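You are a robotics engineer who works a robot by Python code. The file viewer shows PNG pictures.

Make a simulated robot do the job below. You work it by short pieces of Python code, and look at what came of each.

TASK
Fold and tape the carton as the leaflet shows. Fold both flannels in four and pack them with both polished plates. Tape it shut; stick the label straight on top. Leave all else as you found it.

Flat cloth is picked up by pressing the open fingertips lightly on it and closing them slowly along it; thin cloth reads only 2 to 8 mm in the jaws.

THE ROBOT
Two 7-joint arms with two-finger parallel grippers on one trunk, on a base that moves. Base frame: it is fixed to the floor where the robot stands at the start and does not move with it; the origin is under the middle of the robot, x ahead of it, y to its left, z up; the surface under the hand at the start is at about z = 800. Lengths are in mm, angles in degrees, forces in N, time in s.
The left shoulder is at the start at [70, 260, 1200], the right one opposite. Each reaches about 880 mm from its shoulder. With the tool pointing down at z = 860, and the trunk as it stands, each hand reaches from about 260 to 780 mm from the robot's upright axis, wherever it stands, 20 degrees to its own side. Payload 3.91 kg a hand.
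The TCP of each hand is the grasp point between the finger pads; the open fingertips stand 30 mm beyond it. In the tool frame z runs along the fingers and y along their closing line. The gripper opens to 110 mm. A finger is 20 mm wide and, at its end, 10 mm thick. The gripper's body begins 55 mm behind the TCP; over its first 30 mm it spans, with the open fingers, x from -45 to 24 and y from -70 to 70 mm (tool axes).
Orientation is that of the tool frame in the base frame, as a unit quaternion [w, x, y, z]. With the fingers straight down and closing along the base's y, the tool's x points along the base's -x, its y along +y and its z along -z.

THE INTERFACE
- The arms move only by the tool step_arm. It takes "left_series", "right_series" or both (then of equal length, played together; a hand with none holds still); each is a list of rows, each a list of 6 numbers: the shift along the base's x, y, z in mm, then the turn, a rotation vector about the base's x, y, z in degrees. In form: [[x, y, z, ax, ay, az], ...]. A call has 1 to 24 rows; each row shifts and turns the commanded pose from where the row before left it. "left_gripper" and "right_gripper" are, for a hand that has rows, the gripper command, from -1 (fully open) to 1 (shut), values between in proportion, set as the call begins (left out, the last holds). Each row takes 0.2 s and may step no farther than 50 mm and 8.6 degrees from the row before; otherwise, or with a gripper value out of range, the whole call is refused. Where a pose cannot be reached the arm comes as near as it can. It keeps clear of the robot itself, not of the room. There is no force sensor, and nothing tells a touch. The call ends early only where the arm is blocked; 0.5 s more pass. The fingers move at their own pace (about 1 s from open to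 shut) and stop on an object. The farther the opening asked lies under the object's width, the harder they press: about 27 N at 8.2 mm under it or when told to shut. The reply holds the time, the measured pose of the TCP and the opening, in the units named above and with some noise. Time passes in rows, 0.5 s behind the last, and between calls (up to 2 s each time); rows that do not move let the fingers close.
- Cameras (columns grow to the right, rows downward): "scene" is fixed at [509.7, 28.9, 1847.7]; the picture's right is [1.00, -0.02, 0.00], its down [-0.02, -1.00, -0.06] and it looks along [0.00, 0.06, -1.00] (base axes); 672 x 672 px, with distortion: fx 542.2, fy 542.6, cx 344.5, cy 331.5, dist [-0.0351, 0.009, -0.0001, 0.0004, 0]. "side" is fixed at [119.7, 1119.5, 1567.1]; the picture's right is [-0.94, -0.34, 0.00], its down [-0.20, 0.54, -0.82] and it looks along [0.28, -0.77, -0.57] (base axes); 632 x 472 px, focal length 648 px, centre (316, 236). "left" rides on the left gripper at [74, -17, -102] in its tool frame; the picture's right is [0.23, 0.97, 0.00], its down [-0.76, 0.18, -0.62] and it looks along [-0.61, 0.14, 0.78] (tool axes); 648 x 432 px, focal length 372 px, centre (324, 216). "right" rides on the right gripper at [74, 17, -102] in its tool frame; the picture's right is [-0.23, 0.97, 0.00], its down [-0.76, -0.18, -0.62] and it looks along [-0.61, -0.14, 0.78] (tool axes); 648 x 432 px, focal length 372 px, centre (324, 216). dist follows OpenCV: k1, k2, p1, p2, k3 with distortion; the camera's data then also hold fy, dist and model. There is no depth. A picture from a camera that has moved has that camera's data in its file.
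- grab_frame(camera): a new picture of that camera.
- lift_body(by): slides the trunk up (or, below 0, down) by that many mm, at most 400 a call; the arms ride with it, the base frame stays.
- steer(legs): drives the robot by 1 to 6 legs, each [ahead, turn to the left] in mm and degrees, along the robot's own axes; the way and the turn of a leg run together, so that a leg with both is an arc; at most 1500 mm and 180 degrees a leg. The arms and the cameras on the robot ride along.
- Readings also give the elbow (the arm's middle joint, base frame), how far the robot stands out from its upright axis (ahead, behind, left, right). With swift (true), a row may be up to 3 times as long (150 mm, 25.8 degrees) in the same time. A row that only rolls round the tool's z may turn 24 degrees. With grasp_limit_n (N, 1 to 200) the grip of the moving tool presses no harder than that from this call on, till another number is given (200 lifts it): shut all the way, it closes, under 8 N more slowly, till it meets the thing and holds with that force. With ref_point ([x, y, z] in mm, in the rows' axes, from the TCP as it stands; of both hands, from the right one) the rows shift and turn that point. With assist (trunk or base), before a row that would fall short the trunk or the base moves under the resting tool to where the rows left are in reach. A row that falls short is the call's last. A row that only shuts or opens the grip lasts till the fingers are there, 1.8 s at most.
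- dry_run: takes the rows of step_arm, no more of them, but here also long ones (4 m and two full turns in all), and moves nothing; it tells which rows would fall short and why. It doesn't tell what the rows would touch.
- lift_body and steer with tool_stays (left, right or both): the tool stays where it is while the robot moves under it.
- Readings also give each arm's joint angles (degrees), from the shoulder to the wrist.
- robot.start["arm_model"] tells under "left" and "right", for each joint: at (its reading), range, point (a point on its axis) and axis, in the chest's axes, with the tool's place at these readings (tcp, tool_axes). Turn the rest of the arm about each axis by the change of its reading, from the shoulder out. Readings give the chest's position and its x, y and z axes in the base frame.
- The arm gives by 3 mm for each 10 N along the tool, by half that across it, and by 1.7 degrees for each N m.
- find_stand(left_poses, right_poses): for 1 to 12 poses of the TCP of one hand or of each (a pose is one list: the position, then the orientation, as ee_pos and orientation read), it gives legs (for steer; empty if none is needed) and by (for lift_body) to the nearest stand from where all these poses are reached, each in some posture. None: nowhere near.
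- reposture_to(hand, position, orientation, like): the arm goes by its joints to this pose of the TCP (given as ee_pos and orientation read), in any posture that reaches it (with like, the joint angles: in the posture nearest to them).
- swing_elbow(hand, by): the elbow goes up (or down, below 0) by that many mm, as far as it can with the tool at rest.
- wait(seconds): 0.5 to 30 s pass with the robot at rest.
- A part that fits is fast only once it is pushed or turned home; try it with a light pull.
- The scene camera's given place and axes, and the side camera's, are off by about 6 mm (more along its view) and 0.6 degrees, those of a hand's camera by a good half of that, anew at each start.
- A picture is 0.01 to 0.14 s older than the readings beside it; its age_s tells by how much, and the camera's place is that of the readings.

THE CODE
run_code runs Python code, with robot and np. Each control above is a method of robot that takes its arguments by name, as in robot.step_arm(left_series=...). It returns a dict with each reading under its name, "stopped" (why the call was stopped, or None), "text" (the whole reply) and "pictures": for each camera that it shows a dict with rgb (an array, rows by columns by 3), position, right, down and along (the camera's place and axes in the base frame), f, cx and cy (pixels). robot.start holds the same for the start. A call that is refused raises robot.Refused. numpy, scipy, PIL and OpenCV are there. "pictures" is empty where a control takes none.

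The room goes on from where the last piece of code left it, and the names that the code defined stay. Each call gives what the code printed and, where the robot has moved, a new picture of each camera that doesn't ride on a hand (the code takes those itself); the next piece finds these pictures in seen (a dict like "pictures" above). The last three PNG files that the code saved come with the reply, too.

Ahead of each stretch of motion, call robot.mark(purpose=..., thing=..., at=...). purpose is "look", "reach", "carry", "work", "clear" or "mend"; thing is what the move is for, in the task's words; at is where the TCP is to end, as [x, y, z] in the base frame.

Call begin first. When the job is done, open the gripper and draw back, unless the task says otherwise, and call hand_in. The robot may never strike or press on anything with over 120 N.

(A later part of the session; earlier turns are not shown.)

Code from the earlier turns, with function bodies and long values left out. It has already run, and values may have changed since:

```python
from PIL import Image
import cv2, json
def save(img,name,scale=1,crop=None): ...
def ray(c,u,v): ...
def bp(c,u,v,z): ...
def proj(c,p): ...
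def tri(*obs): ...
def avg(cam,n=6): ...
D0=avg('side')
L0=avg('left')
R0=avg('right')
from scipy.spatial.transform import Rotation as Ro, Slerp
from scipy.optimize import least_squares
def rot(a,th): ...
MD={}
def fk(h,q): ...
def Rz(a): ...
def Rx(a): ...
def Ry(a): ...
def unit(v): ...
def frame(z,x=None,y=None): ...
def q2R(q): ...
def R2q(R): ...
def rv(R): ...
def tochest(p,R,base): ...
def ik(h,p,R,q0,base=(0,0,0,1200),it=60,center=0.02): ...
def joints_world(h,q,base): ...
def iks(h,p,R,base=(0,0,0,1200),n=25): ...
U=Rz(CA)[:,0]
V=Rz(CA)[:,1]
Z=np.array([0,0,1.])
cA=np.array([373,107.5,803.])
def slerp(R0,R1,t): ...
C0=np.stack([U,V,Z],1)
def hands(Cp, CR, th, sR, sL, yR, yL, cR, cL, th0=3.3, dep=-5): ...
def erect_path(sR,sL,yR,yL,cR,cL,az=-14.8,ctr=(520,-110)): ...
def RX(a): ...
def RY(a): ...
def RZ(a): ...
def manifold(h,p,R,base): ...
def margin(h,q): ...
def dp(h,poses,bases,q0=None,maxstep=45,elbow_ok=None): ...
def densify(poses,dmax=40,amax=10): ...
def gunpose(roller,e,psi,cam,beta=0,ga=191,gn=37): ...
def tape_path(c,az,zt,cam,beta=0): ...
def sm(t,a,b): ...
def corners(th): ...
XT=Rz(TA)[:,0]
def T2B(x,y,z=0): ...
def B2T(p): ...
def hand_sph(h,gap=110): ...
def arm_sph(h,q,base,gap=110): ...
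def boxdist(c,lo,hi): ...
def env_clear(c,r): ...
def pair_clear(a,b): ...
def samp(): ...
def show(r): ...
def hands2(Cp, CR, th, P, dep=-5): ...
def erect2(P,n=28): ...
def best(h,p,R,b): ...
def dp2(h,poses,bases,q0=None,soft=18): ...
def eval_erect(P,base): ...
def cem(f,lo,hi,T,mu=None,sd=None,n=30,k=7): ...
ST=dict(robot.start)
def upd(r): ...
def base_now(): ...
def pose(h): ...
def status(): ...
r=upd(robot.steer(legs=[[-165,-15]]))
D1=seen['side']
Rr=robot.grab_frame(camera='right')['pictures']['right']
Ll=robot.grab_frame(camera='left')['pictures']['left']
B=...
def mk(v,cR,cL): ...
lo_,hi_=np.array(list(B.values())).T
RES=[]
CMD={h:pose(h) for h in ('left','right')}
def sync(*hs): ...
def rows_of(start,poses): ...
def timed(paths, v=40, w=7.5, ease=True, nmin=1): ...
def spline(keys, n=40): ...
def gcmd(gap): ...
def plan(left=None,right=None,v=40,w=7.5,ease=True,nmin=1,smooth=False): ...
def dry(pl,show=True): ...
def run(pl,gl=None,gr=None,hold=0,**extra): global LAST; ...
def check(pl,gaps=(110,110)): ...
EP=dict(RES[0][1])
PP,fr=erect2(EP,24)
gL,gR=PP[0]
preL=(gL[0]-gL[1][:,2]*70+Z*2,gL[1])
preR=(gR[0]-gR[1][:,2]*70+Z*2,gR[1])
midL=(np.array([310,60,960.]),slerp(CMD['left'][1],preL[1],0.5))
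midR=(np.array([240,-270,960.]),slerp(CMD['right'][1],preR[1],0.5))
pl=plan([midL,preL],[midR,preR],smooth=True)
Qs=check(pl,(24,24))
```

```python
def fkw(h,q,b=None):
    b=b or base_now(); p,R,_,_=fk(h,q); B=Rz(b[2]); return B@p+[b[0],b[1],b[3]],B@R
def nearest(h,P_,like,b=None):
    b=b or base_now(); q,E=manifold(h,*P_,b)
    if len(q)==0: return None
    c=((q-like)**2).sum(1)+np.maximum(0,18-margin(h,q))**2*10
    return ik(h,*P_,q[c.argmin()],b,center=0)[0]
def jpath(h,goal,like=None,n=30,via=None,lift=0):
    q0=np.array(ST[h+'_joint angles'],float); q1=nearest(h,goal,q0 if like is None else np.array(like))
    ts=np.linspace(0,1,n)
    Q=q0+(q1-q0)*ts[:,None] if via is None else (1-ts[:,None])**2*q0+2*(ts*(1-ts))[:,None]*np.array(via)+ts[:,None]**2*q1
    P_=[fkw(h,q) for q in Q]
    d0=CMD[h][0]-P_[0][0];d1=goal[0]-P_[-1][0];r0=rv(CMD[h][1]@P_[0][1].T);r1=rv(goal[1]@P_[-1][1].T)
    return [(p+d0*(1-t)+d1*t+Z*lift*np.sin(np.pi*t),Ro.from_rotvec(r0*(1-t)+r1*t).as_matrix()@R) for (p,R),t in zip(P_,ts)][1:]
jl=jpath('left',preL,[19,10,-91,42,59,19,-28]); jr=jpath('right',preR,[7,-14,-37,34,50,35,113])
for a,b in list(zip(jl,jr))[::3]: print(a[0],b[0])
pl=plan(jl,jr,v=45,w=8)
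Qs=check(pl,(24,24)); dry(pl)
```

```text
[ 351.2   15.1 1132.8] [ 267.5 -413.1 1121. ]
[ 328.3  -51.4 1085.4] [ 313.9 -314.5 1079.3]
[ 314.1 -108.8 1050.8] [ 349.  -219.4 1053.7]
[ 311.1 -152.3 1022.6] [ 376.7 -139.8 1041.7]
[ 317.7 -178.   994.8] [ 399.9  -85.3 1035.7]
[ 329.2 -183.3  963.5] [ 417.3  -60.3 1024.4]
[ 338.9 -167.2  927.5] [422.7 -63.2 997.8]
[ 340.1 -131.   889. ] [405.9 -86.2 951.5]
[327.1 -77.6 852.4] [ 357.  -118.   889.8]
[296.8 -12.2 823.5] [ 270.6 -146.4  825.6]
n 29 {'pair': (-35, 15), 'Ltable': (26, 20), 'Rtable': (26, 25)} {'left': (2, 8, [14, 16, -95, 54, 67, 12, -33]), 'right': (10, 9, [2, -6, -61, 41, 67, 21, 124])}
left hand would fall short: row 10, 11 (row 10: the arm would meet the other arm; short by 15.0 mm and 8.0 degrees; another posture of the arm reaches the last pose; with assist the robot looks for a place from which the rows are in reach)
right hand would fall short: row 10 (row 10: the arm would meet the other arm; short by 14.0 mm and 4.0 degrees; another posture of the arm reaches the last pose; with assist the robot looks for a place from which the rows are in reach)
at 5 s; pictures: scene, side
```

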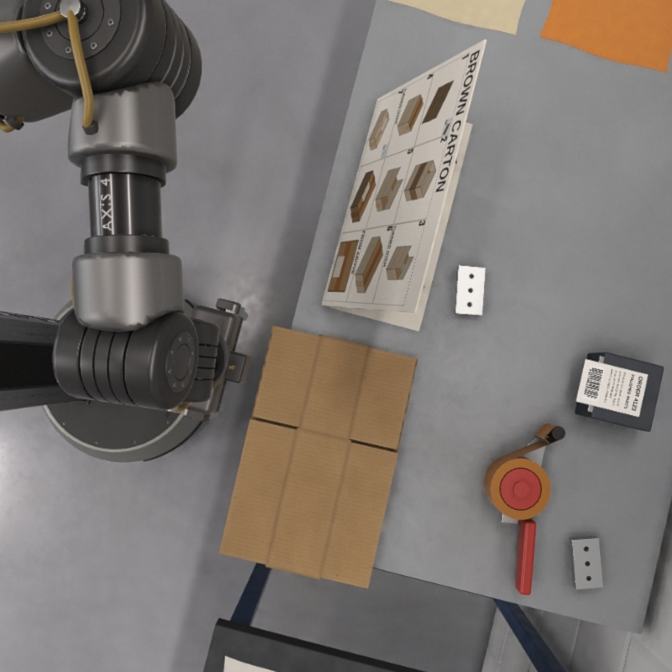

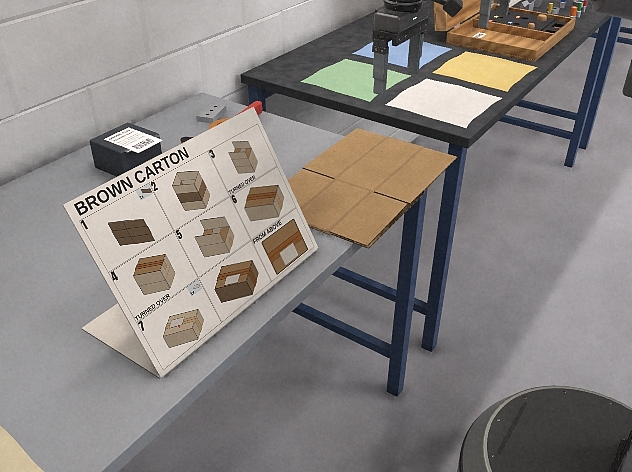

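```python
EXTRA=[]   # extra obstacles: functions (c,r)->clearance
def optpath(h,goal,like=None,clear=35,gap=110,other=None,load=None,n=30,q0=None,start=None,b=None,wl=1.0):
    b=b or base_now(); start=start or CMD[h]
    q0=np.array(ST[h+'_joint angles'],float) if q0 is None else np.array(q0,float); q1=nearest(h,goal,q0 if like is None else np.array(like),b)
    if q1 is None: print('goal unreachable'); return None
    lo,hi=MD[h]['rg'].T
    def bez(x,ts):
        a=q0+(q1-q0)/3+x[:7];c=q0+(q1-q0)*2/3+x[7:];t=ts[:,None]
        return (1-t)**3*q0+3*t*(1-t)**2*a+3*t*t*(1-t)*c+t**3*q1
    ts=np.linspace(0,1,11)
    def cl(q):
        s=arm_sph(h,q,b,gap)
        if load is not None:
            p,R=fkw(h,q,b); s=(np.r_[s[0],p+load[:,:3]@R.T],np.r_[s[1],load[:,3]])
        d=list(env_clear(*s).values())+[f(*s) for f in EXTRA]
        if other is not None: d.append(pair_clear(s,other))
        return np.array(d)
    c0=cl(q0);c1=cl(q1)
    def f(x):
        Q=bez(x,ts); P_=[fkw(h,q,b) for q in Q]; ps=np.array([p for p,R in P_]); out=[np.diff(ps,axis=0).ravel()*0.25*wl,np.diff(Q,axis=0).ravel()*0.5]
        for t,q in zip(ts[1:-1],Q[1:-1]):
            need=np.minimum(clear,np.minimum(c0+t*250,c1+(1-t)*250))
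            out+=[np.maximum(0,need-cl(q))*1.5,np.maximum(0,np.minimum(12,t*60)-np.minimum(q-lo,hi-q))*3]
        return np.concatenate(out)
    x=least_squares(f,np.zeros(14),diff_step=None,x_scale=20,max_nfev=25).x
    ts=np.linspace(0,1,n); Q=bez(x,ts); P_=[fkw(h,q,b) for q in Q]
    d0=start[0]-P_[0][0];d1=goal[0]-P_[-1][0];r0=rv(start[1]@P_[0][1].T);r1=rv(goal[1]@P_[-1][1].T)
    return [(p+d0*(1-t)+d1*t,Ro.from_rotvec(r0*(1-t)+r1*t).as_matrix()@R) for (p,R),t in zip(P_,ts)][1:]
jl=optpath('left',preL,[19,10,-91,42,59,19,-28],gap=24); jr=optpath('right',preR,[7,-14,-37,34,50,35,113],gap=24)
for a,b in list(zip(jl,jr))[::3]: print(a[0],b[0])
pl=plan(jl,jr,v=45,w=8)
Qs=check(pl,(24,24)); dry(pl)
```

```text
[ 358.7   36.7 1138.5] [ 250.5 -433.9 1124. ]
[ 354.1   28.7 1098.2] [ 255.3 -400.8 1084.6]
[ 348.2   19.6 1060.2] [ 260.2 -368.4 1047.6]
[ 341.6   12.1 1023.9] [ 263.6 -336.7 1011. ]
[334.6   7.2 988.5] [ 264.7 -304.7  974. ]
[327.    4.8 953.3] [ 263.3 -272.5  937.6]
[318.9   4.1 918.2] [ 260.3 -241.6  903.2]
[310.    4.4 883.8] [ 256.5 -214.6  871.4]
[300.1   5.7 851.8] [ 251.  -192.   841.8]
[287.8   9.2 824.3] [ 239.6 -166.   814.4]
n 29 {'pair': (73, 28), 'Ltable': (64, 26), 'Rtable': (49, 24)} {'left': (3, 9, [11, 17, -87, 57, 61, 18, -39]), 'right': (8, 8, [1, -7, -59, 43, 66, 22, 122])}
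every row is in reach
at 5 s; pictures: scene, side
```

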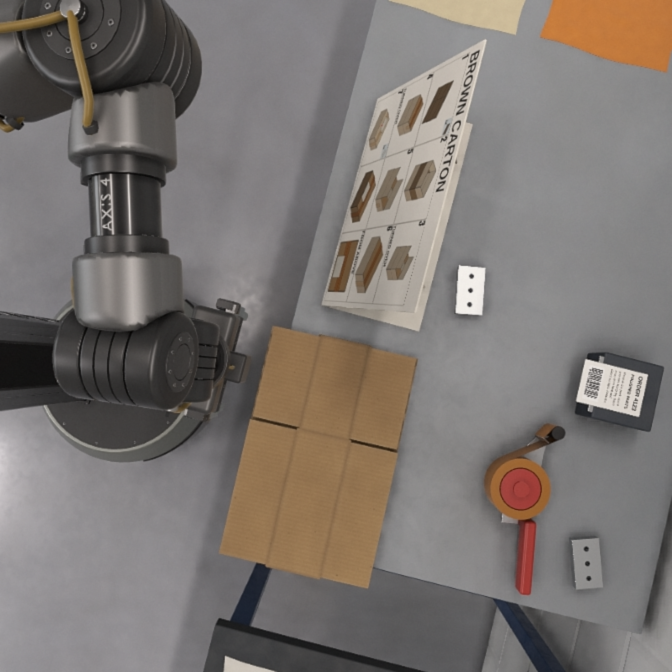

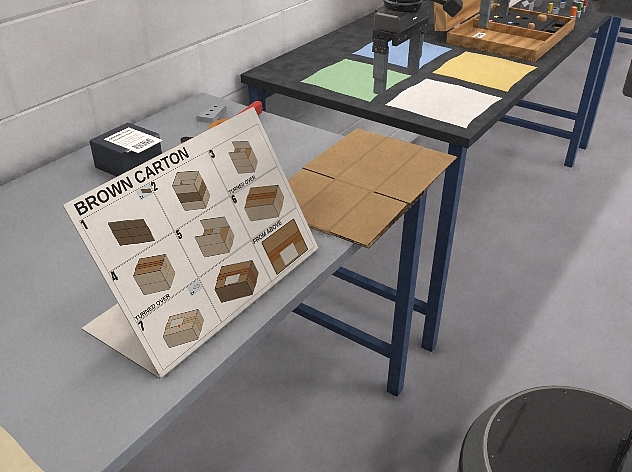

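```python
robot.mark(purpose='reach',thing='carton',at=gL[0].tolist())
run(pl,gl=22,gr=22); status()
def cam(h,n=1): return avg(h,n)
L1=cam('left',3);R1=cam('right',3)
save(L1,'l.png',2);save(R1,'r.png',2)
```

```text
err {'left': ([0.5, 1.2, 0.4], 0.2, 22.2), 'right': ([-0.5, -0.1, 0.7], 0.2, 22.0)}
err {'left': ([-0.1, 0.8, 0.3], 0.2, 22.2), 'right': ([-0.2, 0.3, 0.6], 0.1, 22.0)}
left [282.5  12.1 816.9] z [0.73, -0.69, 0.02] x [0.69, 0.73, -0.05] gap 22.2 q [13, 17, -91, 57, 64, 14, -36]
right [ 233.6 -153.   807.2] z [0.97, -0.23, 0.0] x [0.23, 0.97, -0.06] gap 22.0 q [-3, -7, -48, 49, 55, 29, 112]
base [-163.1, 21.2, -14.9, 1379.0] t 11.8
at 12 s; pictures: scene, side, l.png, r.png
```

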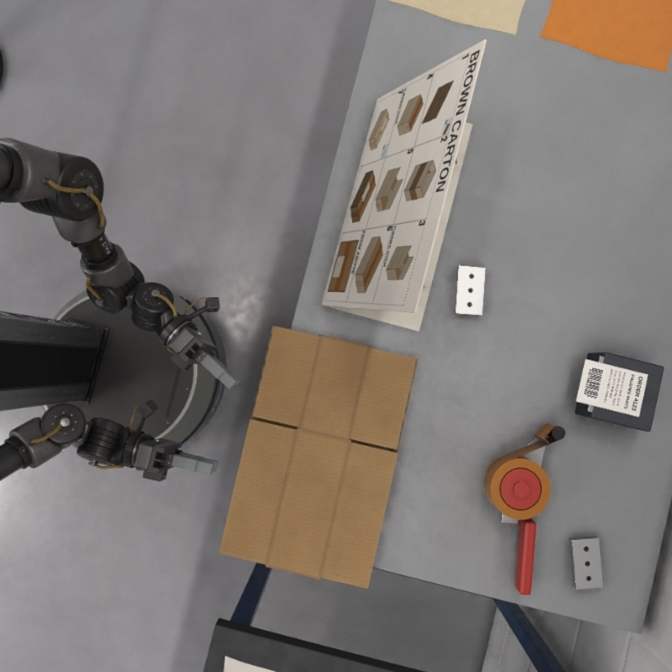

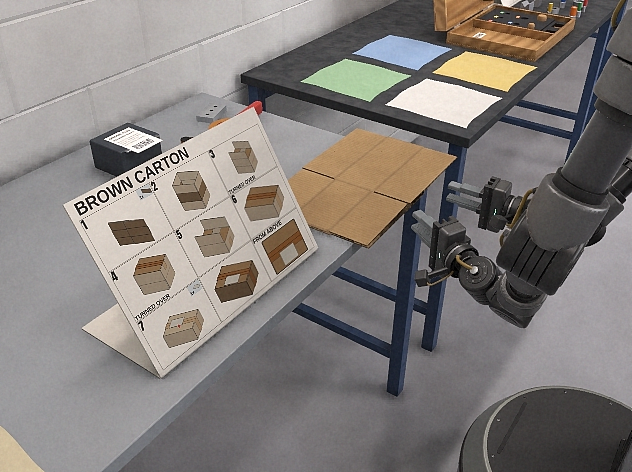

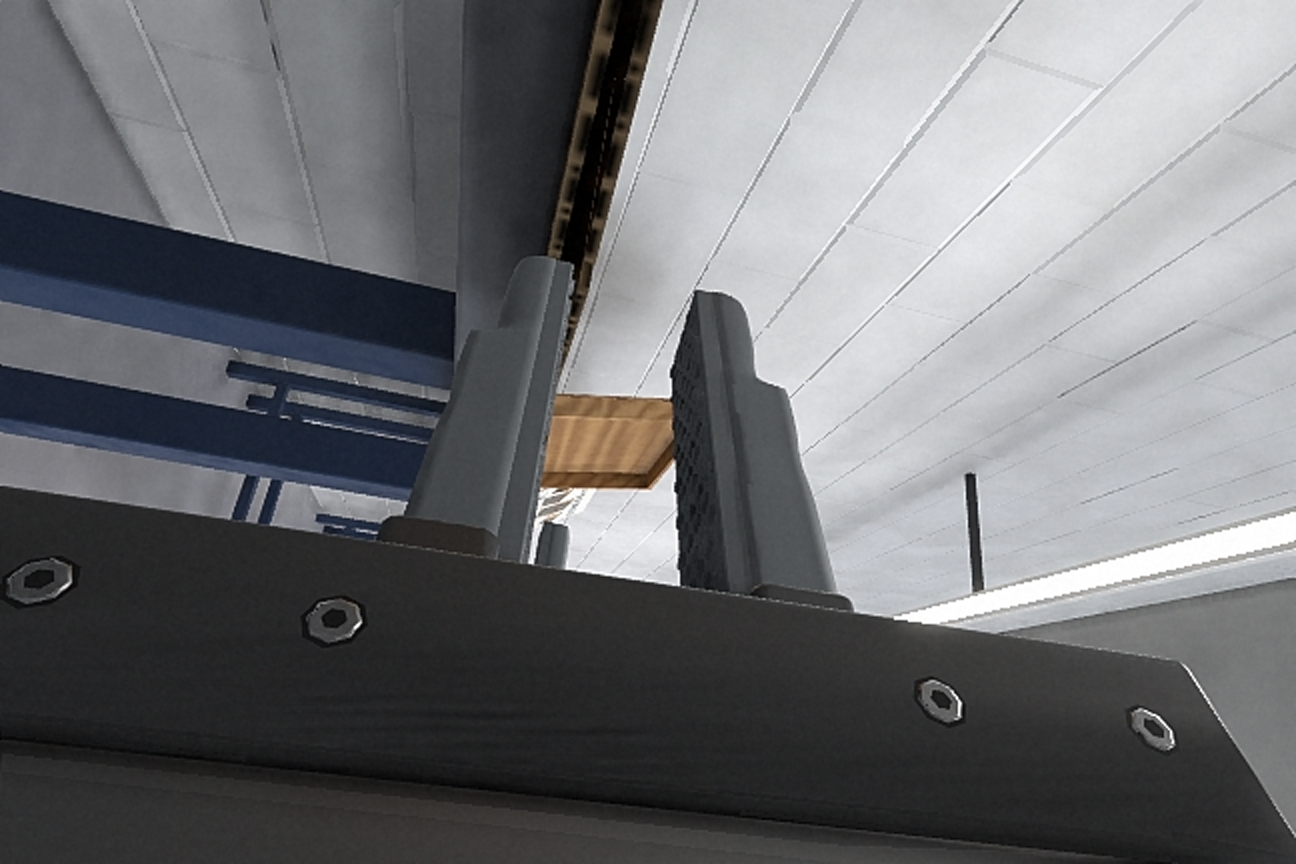

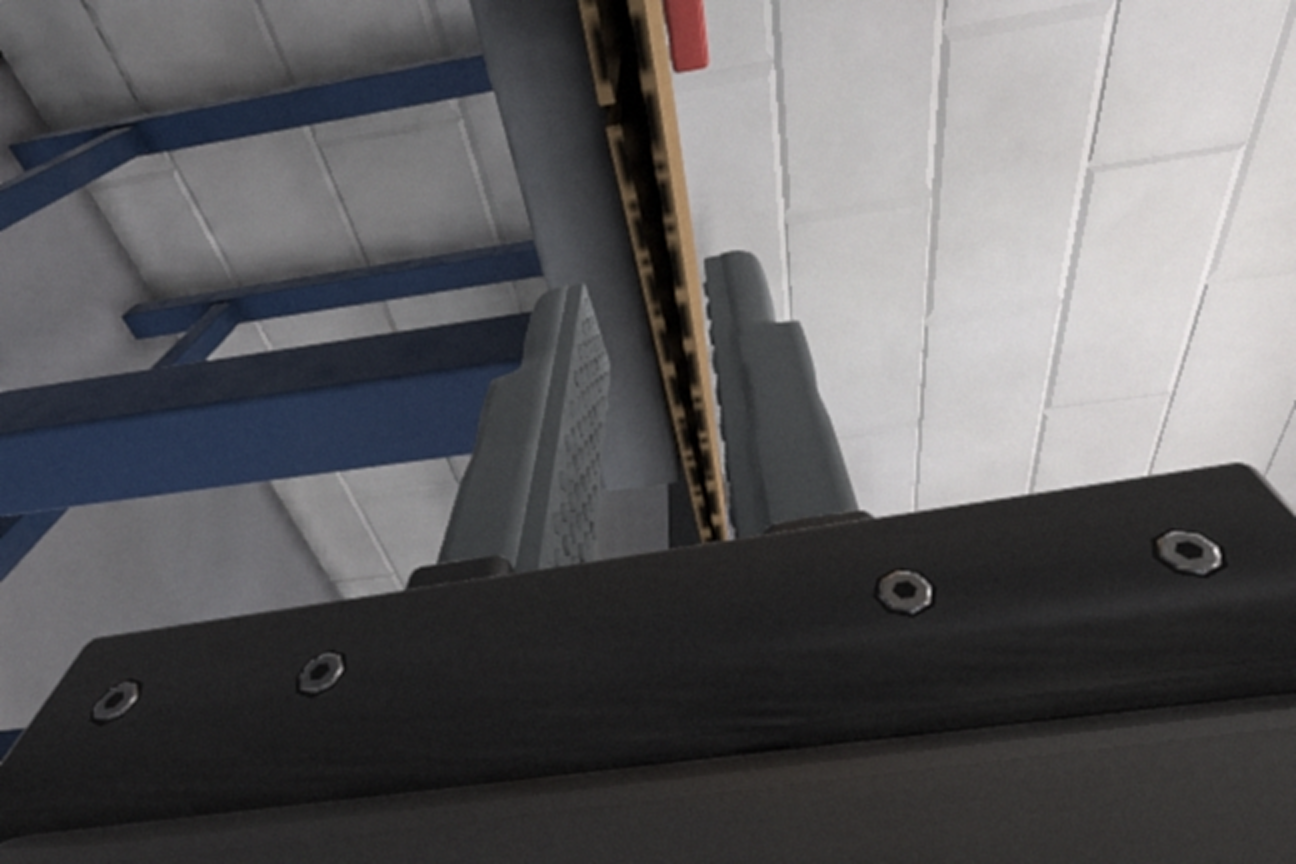

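```python
def bpp(c,u,v,p0,n):
    o,d=ray(c,u,v); return o+d*((np.asarray(p0)-o)@n)/(d@n)
def mark_pts(c,pts,scale,crop,name,col=(255,0,0)):
    a=cv2.resize(np.ascontiguousarray(c['rgb'][crop[1]:crop[3],crop[0]:crop[2]]),None,fx=scale,fy=scale,interpolation=cv2.INTER_CUBIC)
    for p in pts:
        u,v=proj(c,p); cv2.circle(a,(int((u+0.5-crop[0])*scale),int((v+0.5-crop[1])*scale)),3,col,-1)
    if name: Image.fromarray(a).save(name)
    return a
def tips(h):
    p,R=pose(h);g=ST[h+'_finger_gap']/2
    return [p+R@[sx*10,sy*(g+e),30] for sx in(-1,1) for sy in(-1,1) for e in (0,10)]
mark_pts(L1,tips('left'),6,(230,0,400,200),'l.png'); mark_pts(R1,tips('right'),6,(240,0,410,200),'r.png')
def cs(p): return np.array([-(p-cA)@V,p[2]])
for v in (5,30,60,90,120):
    row=L1['rgb'][v].astype(int); print(v,[(u,int(row[u,0])) for u in range(270,335) if True][::1] if v==60 else '')
for n,(u,v) in {'b_low':(585/2,60/2),'b_up':(600/2,60/2),'t_low':(628/2,60/2),'t_up':(644/2,60/2),'b_low2':(552/2,220/2),'t_up2':(606/2,220/2)}.items(): print(n,cs(bpp(L1,u,v,cA,U)))
for n,(u,v) in {'b_low':(607/2,128/2),'b_up':(621/2,126/2),'t_low':(648/2,124/2),'t_up':(662/2,122/2),'slot':(598/2,105/2),'table_low':(510/2,150/2)}.items(): print(n,cs(bpp(R1,u,v,cA,U)))
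```

```text
5 
30 
60 [(270, 37), (271, 37), (272, 39), (273, 36), (274, 35), (275, 34), (276, 33), (277, 33), (278, 32), (279, 33), (280, 29), (281, 29), (282, 26), (283, 22), (284, 18), (285, 17), (286, 12), (287, 37), (288, 87), (289, 74), (290, 58), (291, 42), (292, 30), (293, 14), (294, 11), (295, 21), (296, 28), (297, 2), (298, 3), (299, 5), (300, 4), (301, 6), (302, 4), (303, 47), (304, 6), (305, 4), (306, 6), (307, 5), (308, 57), (309, 51), (310, 53), (311, 63), (312, 71), (313, 75), (314, 78), (315, 68), (316, 209), (317, 201), (318, 194), (319, 193), (320, 194), (321, 194), (322, 197), (323, 196), (324, 194), (325, 189), (326, 232), (327, 153), (328, 129), (329, 198), (330, 192), (331, 193), (332, 194), (333, 193), (334, 193)]
90 
120 
b_low [107.9 794.8]
b_up [106.9 797.5]
t_low [105.  802.6]
t_up [103.9 805.5]
b_low2 [159.2 795.2]
t_up2 [153.6 808.2]
b_low [261.6 802.4]
b_up [261.7 805.7]
t_low [262.4 811.8]
t_up [262.5 815. ]
slot [256.4 801.5]
table_low [262.5 779.1]
at 12 s; pictures: l.png, r.png
```

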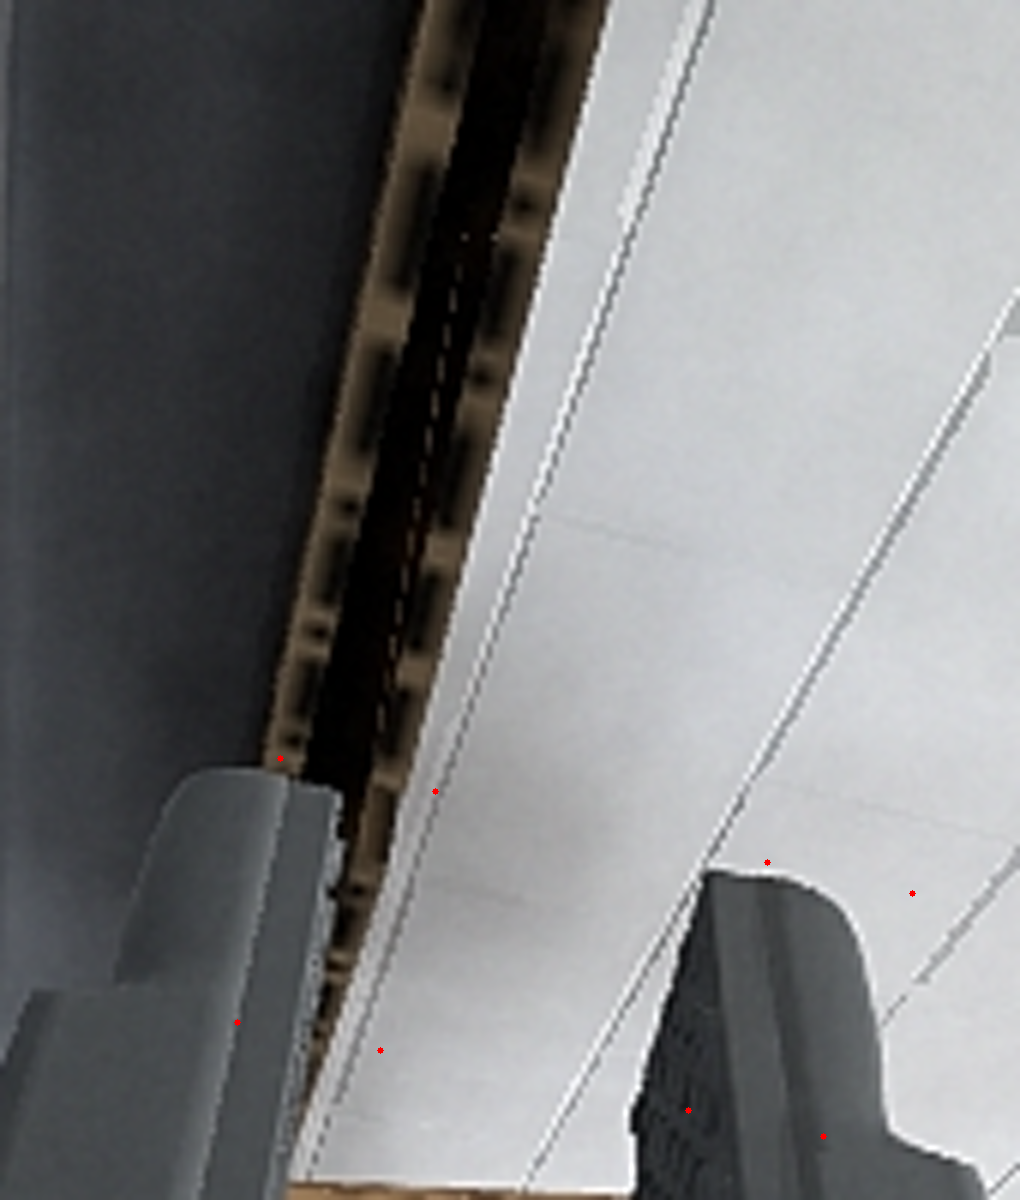

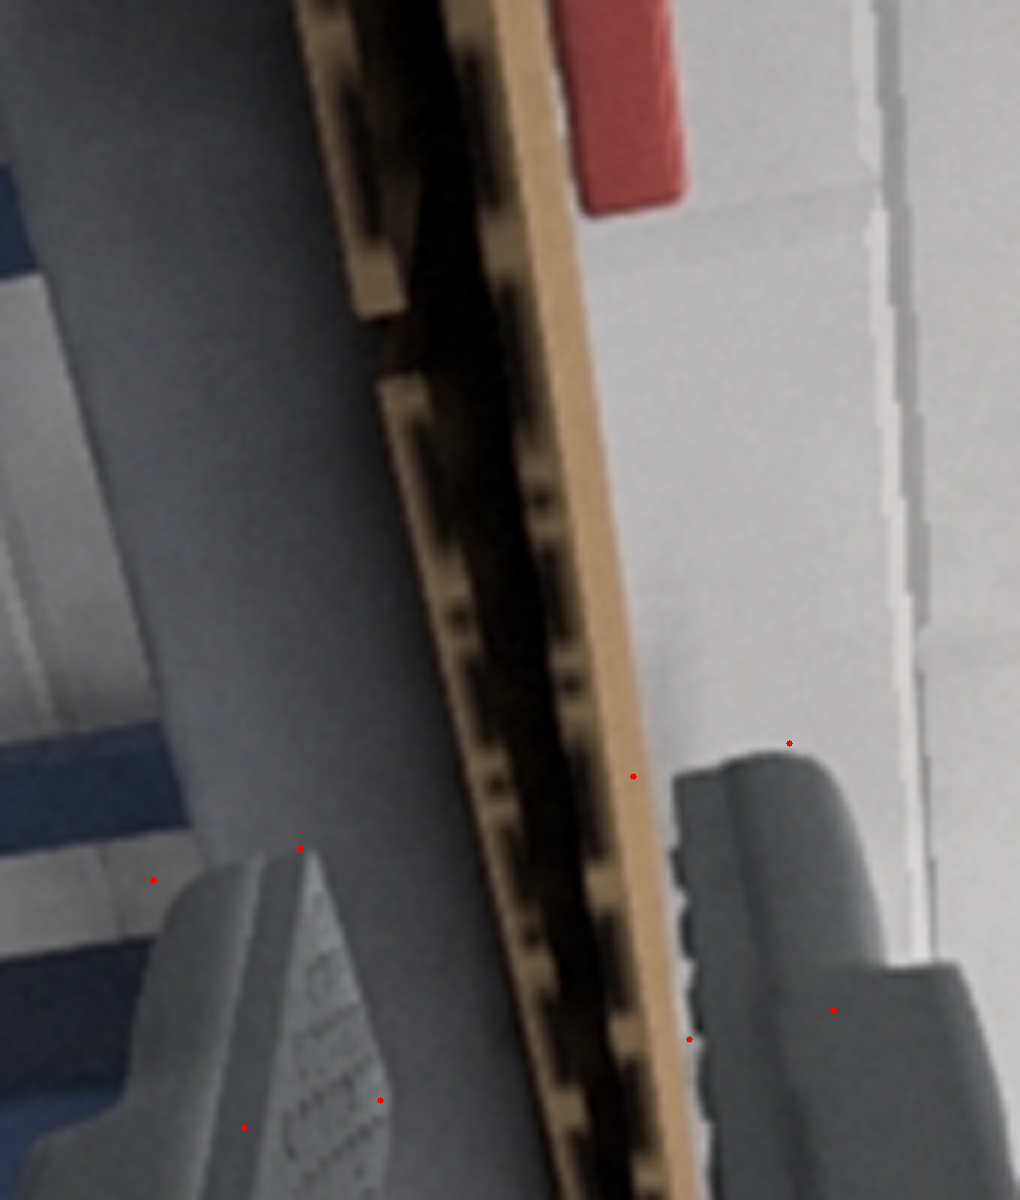

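```python
a=np.concatenate([mark_pts(L0,[],6,(130,80,200,180),None),mark_pts(L0,[],6,(410,140,480,240),None)],1)
b=np.concatenate([mark_pts(R0,[],6,(160,140,230,240),None),mark_pts(R0,[],6,(445,80,515,180),None)],1)
Image.fromarray(np.concatenate([a,b],0)).save('tips.png')
np.set_printoptions(precision=3)
for h,c in (('left',L1),('right',R1)):
    p,R=pose(h); print(h,R.T@(c['position']-p),R.T@c['right'],R.T@c['down'],R.T@c['along'])
np.set_printoptions(precision=1)
```

```text
left [  74.093  -17.216 -102.523] [0.226 0.974 0.   ] [-0.762  0.177 -0.623] [-0.607  0.14   0.783]
right [  72.664   17.172 -101.366] [-0.227  0.974 -0.002] [-0.761 -0.179 -0.623] [-0.607 -0.14   0.782]
at 12 s; pictures: tips.png
```

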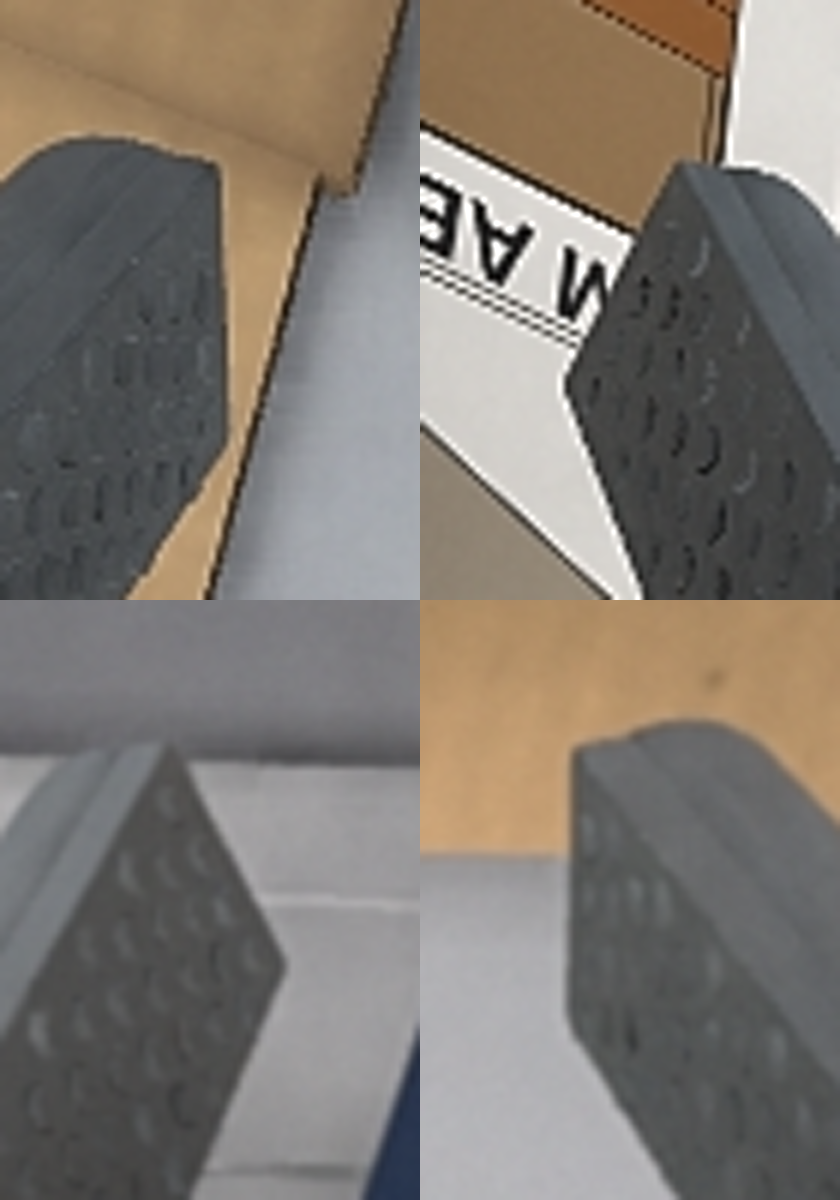

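```python
def px(x0,y0,X,Y,s=6): return (x0+X/s-0.5,y0+Y/s-0.5)
OBS={'left':[((10,-55),px(130,80,219,165)),((-10,-55),px(130,80,229,442)),((10,55),px(410,140,262,162)),((-10,55),px(410,140,145,385)),
 ((10,-11.1),(286.2,132.0)),((10,11.1),(347.2,144.8)),((-10,11.1),(335.0,183.7))],
 'right':[((10,-55),px(160,140,168,140)),((-10,-55),px(160,140,288,365)),((10,55),px(445,80,153,148)),((-10,55),px(445,80,148,415)),
 ((10,-11),(291.5,140.8)),((-10,-11),(304.8,182.0)),((10,11),(351.7,129.2))]}
NOM={'left':(np.array([73.8,-17.1,-102.]),np.array([[0.226,0.974,0],[-0.762,0.177,-0.623],[-0.607,0.14,0.783]])),
     'right':(np.array([73.8,17.1,-102.]),np.array([[-0.226,0.974,0],[-0.762,-0.177,-0.623],[-0.607,-0.14,0.783]]))}
def hc(h,x):
    p,A=NOM[h];A=A@Ro.from_rotvec(np.radians(x[3:6])).as_matrix().T
    return dict(position=p+x[:3],right=A[0],down=A[1],along=A[2],f=372.3,cx=323.5,cy=215.5)
def res(x):
    o=[x[12:]/np.array([1,1,1])]
    for k,h in enumerate(OBS):
        xx=x[6*k:6*k+6];c=hc(h,xx); o+=[xx[:3]/3,xx[3:]/0.35]
        for (a,b),uv in OBS[h]: o.append((proj(c,[a+np.sign(a)*x[12],b+np.sign(b)*x[13],30+x[14]])-uv)/0.5)
    return np.concatenate(o)
s=least_squares(res,np.zeros(15)); print(np.round(s.x,2).tolist(),np.round(s.fun,1).tolist())
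HC={'left':s.x[:6],'right':s.x[6:12]}
def fixcam(h,c):
    # correct a hand picture's pose with the fitted mount
    c=dict(c);p0,A0=NOM[h]; Aw=np.array([c['right'],c['down'],c['along']]); R=Ro.from_matrix(Aw.T@A0).as_matrix()
    k=hc(h,HC[h]); c['position']=c['position']+R@HC[h][:3]
    for n in('right','down','along'): c[n]=R@k[n]
    c['cx']=323.5;c['cy']=215.5; return c
def cam(h,n=2): return fixcam(h,avg(h,n))
L1c=fixcam('left',L1);R1c=fixcam('right',R1)
for n,(X,Y) in {'b_low':(372,260),'b_up':(420,260),'t_low':(497,260),'t_up':(548,260),'b_low2':(268,740),'b_up2':(313,740),'t_low2':(378,740),'t_up2':(410,740)}.items(): print(n,cs(bpp(L1c,*px(230,0,X,Y),cA,U)))
for n,(X,Y) in {'slotL':(355,317),'slotL_up':(405,308),'b_low':(378,380),'b_up':(422,373),'t_low':(502,370),'t_up':(548,365),'b_low2':(470,760),'b_up2':(508,755),'t_low2':(570,750),'t_up2':(606,745)}.items(): print(n,cs(bpp(R1c,*px(240,0,X,Y),cA,U)))
```

```text
[0.15, 4.73, 2.54, -0.08, -0.08, 0.21, -0.84, -1.66, 0.07, 0.01, -0.02, -0.12, -0.45, 0.78, -0.29] [-0.5, 0.8, -0.3, 0.0, 1.6, 0.8, -0.2, -0.2, 0.6, -0.1, 0.0, -0.1, -0.7, -0.8, -0.3, -0.0, -0.4, 0.3, -0.1, 0.2, -0.5, 0.6, 2.1, -0.3, -0.6, 0.0, 0.0, -0.1, -0.4, 0.6, 0.9, -0.5, -0.2, 0.1, -0.8, 0.3, 1.2, 0.9, 1.1, -0.8, -1.3, -0.6, -0.8]
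b_low [113.2 800.5]
b_up [112.1 803.5]
t_low [110.4 808.3]
t_up [109.2 811.4]
b_low2 [168.8 800.7]
b_up2 [167.1 804.4]
t_low2 [164.8 809.9]
t_up2 [163.7 812.5]
slotL [257.6 800. ]
slotL_up [257.6 803.9]
b_low [262.3 800.8]
b_up [262.4 804.2]
t_low [263.2 810.2]
t_up [263.4 813.7]
b_low2 [294.1 802.1]
b_up2 [294.2 805.4]
t_low2 [294.6 810.6]
t_up2 [294.7 813.7]
at 12 s; pictures: none, as the robot has not moved
```

```python
Llc=fixcam('left',Ll);Rrc=fixcam('right',Rr);L0c=fixcam('left',L0);R0c=fixcam('right',R0)
def cuv(p): return np.array([(p-cA)@U,-(p-cA)@V,p[2]])
a=mark_pts(Ll,[],4,(170,0,420,240),'l.png')
for n,(c,u,v,z) in {'nearleft':(Llc,380.5,23,808),'farleft':(Llc,332,217,808),'farleft0':(L0c,160.5,197,808),'slot_in':(Llc,215,73,813),'slot_in2':(Llc,213.5,150,813),'slot_far':(Llc,212,202,813),'farright':(R0c,281,120,813),'farright2':(Rrc,463,198,813),'wall_l':(L0c,189,111,808)}.items(): print(n,cuv(bp(c,u,v,z)))
print(cuv(tri((R1c,*px(240,0,390,345)),(D0,383.5,203))[0]))
S2=avg('scene',3)
a=mark_pts(S2,tips('left')+tips('right'),8,(180,350,280,490),'s1.png')
```

```text
nearleft [  2.9   1.2 808. ]
farleft [275.6  -3.1 808. ]
farleft0 [276.4  -1.  808. ]
slot_in [ 89.1 174.3 813. ]
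slot_in2 [190.6 174.7 813. ]
slot_far [277.6 175.7 813. ]
farright [282.7 437.5 813. ]
farright2 [283.  436.3 813. ]
wall_l [187.7  -4.7 808. ]
[ 97.6 268.2 770.7]
at 12 s; pictures: l.png, s1.png
```

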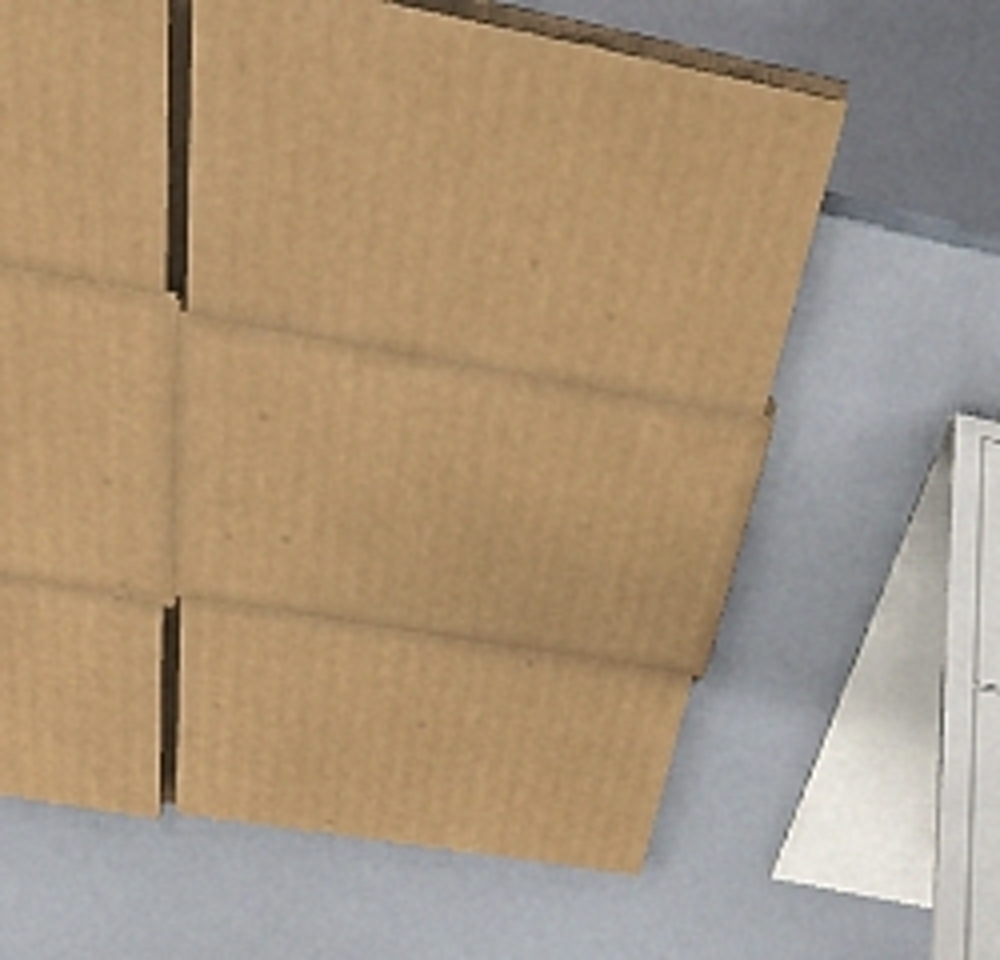

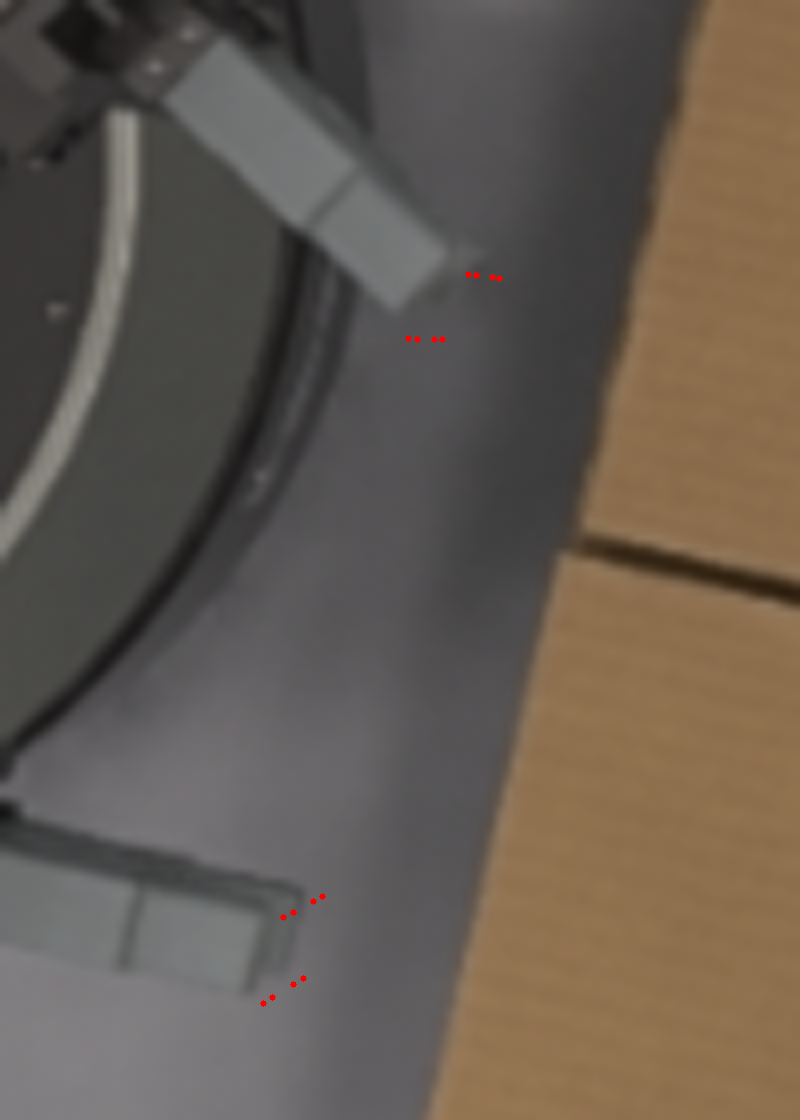

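```python
print(cuv(bp(Llc,376,48.5,800.4)))
def cpt(u,s,z): return np.r_[(cA+U*u-V*s)[:2],z]
RgR=C0@Rx(-2)@frame([1,0,0],x=[0,1,0])
def rp(ut,zp): return (cpt(ut,290,zp)-RgR@[0,11.8,29.7],RgR)
robot.mark(purpose='reach',thing='carton',at=rp(26,815.5)[0].tolist())
pl=plan(right=[rp(-22,800),rp(-8,799.3)],v=12); 
pl['right']+=[rp(-2,799.3),rp(2.5,799.3),rp(5.5,799.5),rp(6.5,800),rp(6.5,803),rp(6.5,806),rp(7.5,808),rp(10,808.5)]
run(pl)
R2=cam('right'); save(R2,'r.png',4,(220,0,440,260)); status()
```

```text
[ 30.5  -2.7 800.4]
err {'right': ([-48.3, 16.0, 7.2], 1.3, 22.0)}
left [282.5  12.1 816.8] z [0.73, -0.69, 0.02] x [0.69, 0.72, -0.05] gap 22.2 q [13, 17, -91, 57, 64, 14, -36]
right [ 238.2 -154.4  803.9] z [0.97, -0.23, 0.0] x [0.23, 0.97, -0.06] gap 22.0 q [-2, -8, -47, 47, 55, 30, 113]
base [-162.7, 21.3, -14.9, 1379.0] t 12.4
at 12 s; pictures: scene, side, r.png
```

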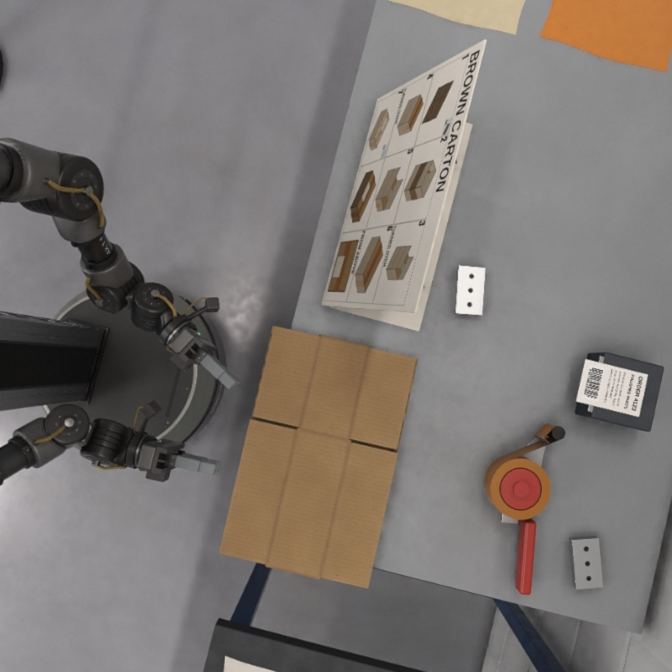

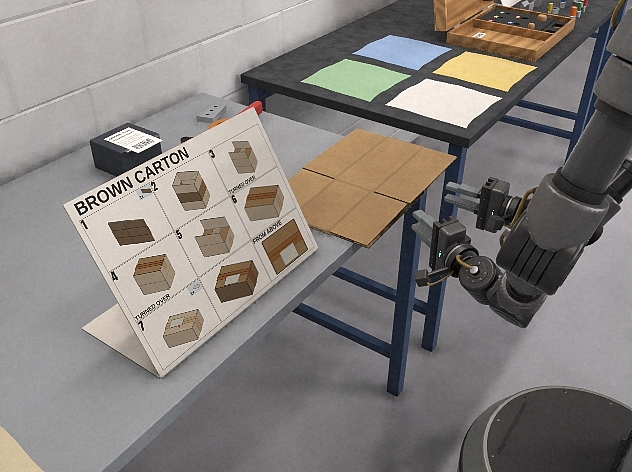

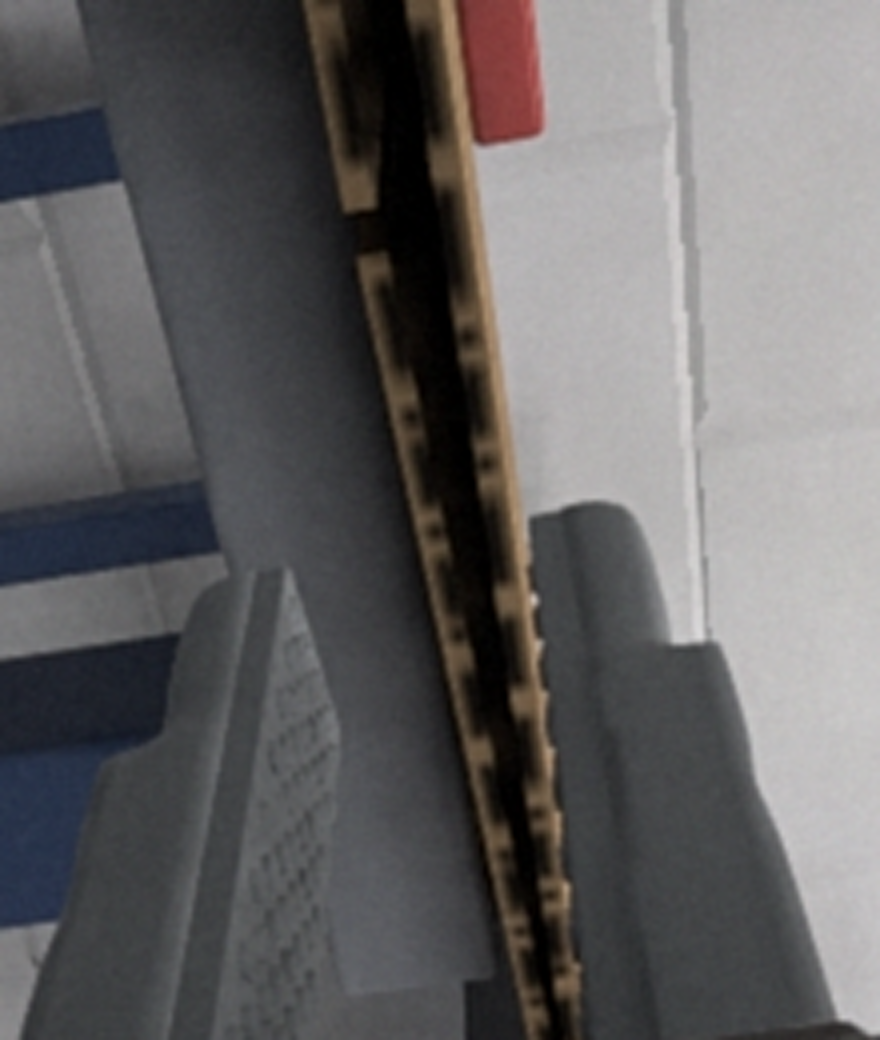

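```python
print(LAST['text']); print({k:v for k,v in LAST.items() if k not in('pictures','text')}.keys())
```

```text
t: 12.4
left_ee_pos: [282.5, 12.1, 816.8]
left_orientation: [0.664, 0.635, 0.293, 0.266]
left_finger_gap: 22.2
left_joint angles: [12.8, 17.2, -91.1, 56.8, 64.2, 14.4, -36.4]
left_elbow: [71.0, 313.0, 1018.0]
right_ee_pos: [238.2, -154.4, 803.9]
right_orientation: [0.567, 0.541, 0.454, 0.423]
right_finger_gap: 22.0
right_joint angles: [-2.0, -7.5, -46.8, 47.3, 54.7, 30.2, 112.8]
right_elbow: [-136.0, -181.0, 1006.0]
right hand out of reach, approached as far as the arm can: row 2 (row 2: the arm would meet the robot's body; short by 11.0 mm and 0.0 degrees)
right joints allow a turn about the tool's z of: [10.0, -40.0]
trunk travel left (down, up): [-889.0, 51.0]
robot x, y, heading: [-164.7, 20.3, -14.9]
stands out: [460.0, 280.0, 410.0, 320.0]
chest position: [-162.7, 21.3, 1379.0]
chest axes: [[0.9663, -0.2572, -0.0004], [0.2572, 0.9663, -0.0003], [0.0005, 0.0002, 1.0]]
dict_keys(['stopped', 't', 'left_ee_pos', 'left_orientation', 'left_finger_gap', 'left_joint angles', 'left_elbow', 'right_ee_pos', 'right_orientation', 'right_finger_gap', 'right_joint angles', 'right_elbow', 'right hand out of reach, approached as far as the arm can', "right joints allow a turn about the tool's z of", 'trunk travel left (down, up)', 'robot x, y, heading', 'stands out', 'chest position', 'chest axes'])
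at 12 s; pictures: none, as the robot has not moved
```

```python
sync()
def margin(h,q):
    q=np.asarray(q,float);lo,hi=MD[h]['rg'].T; m=np.minimum(q-lo,hi-q)
    m=m.copy(); m[...,1]=np.minimum(m[...,1],(q[...,1]+7)*1.5)
    return m.min(-1)
_man=manifold
def manifold(h,p,R,base):
    q,E=_man(h,p,R,base); ok=q[:,1]>-7 if len(q) else np.zeros(0,bool); return q[ok],E[ok]
def run(pl,gl=None,gr=None,hold=0,test=True,**extra):
    global LAST
    if test:
        r=dry(pl,False)
        if 'every row is in reach' not in r['text']: print('NOT RUN:',r['text']); return False
    pl={h:list(P_)+[P_[-1]]*hold for h,P_ in pl.items()}
    n=len(next(iter(pl.values()))); k=int(np.ceil(n/24)); cuts=np.linspace(0,n,k+1).round().astype(int)
    for a,b in zip(cuts[:-1],cuts[1:]):
        kw=dict(extra)
        for h in pl:
            kw[h+'_series']=rows_of(CMD[h],pl[h][a:b])
            g=gl if h=='left' else gr
            if g is not None and a==0: kw[h+'_gripper']=gcmd(g)
        r=upd(robot.step_arm(**kw)); LAST=r
        for h in pl: CMD[h]=pl[h][b-1]
        print('err',{h:(np.round(pose(h)[0]-CMD[h][0],1).tolist(),round(float(np.degrees(np.linalg.norm(rv(pose(h)[1]@CMD[h][1].T)))),1),ST[h+'_finger_gap']) for h in pl})
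        odd=[l for l in r['text'].split('\n') if not l.startswith(('t:','left_','right_','trunk travel','robot x','stands out','chest '))]
        if odd: print('\n'.join(odd))
        if r.get('stopped') or 'out of reach' in r['text']:
            sync(*pl); return False
    return True
B=dict(az=(100,108),topen=(.3,.7),roll=(-20,20),troll=(.3,.9),tp0=(0.2,.6),tp1=(.7,1),ymid=(-20,30),ty0=(.3,.8),back=(0,140),bx=(-60,160),by=(-120,40),yR=(0,25),yL=(-35,5))
def mk(v,cR=1,cL=1):
    P=dict(zip(B,v));P.update(sR=30,sL=150,cR=cR,cL=cL); P['cx'],P['cy']=(np.array([501,-163])-XT[:2]*P['back']); return P,base_now()
lo_,hi_=np.array(list(B.values())).T
RES=[]
for i in range(2):
    x=cem(lambda x:eval_erect(*mk(x))[0],lo_,hi_,40); P,b=mk(x); c,inf=eval_erect(P,b); RES.append((c,P,b,inf)); show(RES[-1])
    if inf: print(np.round(np.c_[inf['Q']['left'],inf['Q']['right']]).astype(int)[::2])
```

```text
13943 {'az': 100.0, 'topen': 0.67, 'roll': 3.15, 'troll': 0.55, 'tp0': 0.25, 'tp1': 0.99, 'ymid': 11.11, 'ty0': 0.8, 'back': 42.45, 'bx': 160.0, 'by': -12.17, 'yR': 8.47, 'yL': -32.14, 'sR': 30, 'sL': 150, 'cR': 1, 'cL': 1, 'cx': 459.96, 'cy': -152.16} [-163.   21.  -15. 1379.] (50, 69, [4, 3])
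[[  19    9  -92   42   61   16  -28   11   -4  -67   35   60   18  132]
 [  19   12  -92   49   62   15  -28   12    0  -75   42   63    9  128]
 [  20   12  -91   53   65   15  -21   17    4  -86   47   66   -2  121]
 [  19    9  -81   51   66   20  -12   25    7  -97   47   64  -12  116]
 [  22    9  -76   59   66   13   -4   38   14 -109   59   56  -27  108]
 [  28   10  -72   72   65   -5    1   56   21 -117   76   36  -42  108]
 [  34   10  -65   82   62  -27    4   76   23 -120   86   -5  -45  128]
 [  40    9  -59   87   60  -50    4   89   20 -116   87  -38  -30  142]
 [  46    8  -55   88   57  -71    4   96   17 -113   82  -55  -10  146]
 [  47    7  -47   89   41  -87   12  101   12 -118   76  -61   10  146]
 [  46    6  -43   89   29  -98   24  103    6 -125   64  -66   27  136]
 [  45    7  -44   91   21 -107   40  101   -3 -136   49  -67   42  119]
 [  47    7  -43   88   15 -109   52  102    0 -133   53  -70   38  110]
 [  52    6  -45   77   15 -111   64  105    6 -130   67  -68   30  102]]
13194 {'az': 100.0, 'topen': 0.63, 'roll': 5.05, 'troll': 0.53, 'tp0': 0.2, 'tp1': 1.0, 'ymid': 13.92, 'ty0': 0.79, 'back': 39.12, 'bx': 160.0, 'by': -17.4, 'yR': 6.41, 'yL': -31.89, 'sR': 30, 'sL': 150, 'cR': 1, 'cL': 1, 'cx': 463.18, 'cy': -153.01} [-163.   21.  -15. 1379.] (45, 69, [5, 3])
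[[  18   10  -87   44   58   18  -32   10   -5  -61   35   58   21  128]
 [  18   12  -87   51   58   18  -31   11   -2  -69   42   61   12  124]
 [  18   13  -86   55   62   18  -24   15    3  -82   46   65    0  118]
 [  20   11  -83   58   67   15  -13   24    9  -94   52   63  -12  109]
 [  23   11  -77   70   66    4   -8   39   18 -105   68   53  -29  100]
 [  30    9  -72   78   68  -15   -3   58   25 -111   82   27  -41  104]
 [  37    7  -64   83   66  -35    0   77   26 -114   87  -11  -40  124]
 [  43    5  -57   84   63  -55    0   89   22 -113   85  -39  -25  137]
 [  48    6  -55   85   56  -75    4   98   17 -117   80  -51   -5  144]
 [  48    6  -47   86   41  -88   12  101   13 -117   74  -61   10  143]
 [  47    6  -44   88   30  -98   24  102    7 -124   64  -65   25  135]
 [  46    7  -43   91   21 -107   40  101   -1 -133   51  -67   38  120]
 [  47    6  -42   87   14 -109   52  102    1 -132   56  -67   35  112]
 [  52    5  -43   76   13 -110   65  105    7 -131   69  -65   29  104]]
at 12 s; pictures: none, as the robot has not moved
```

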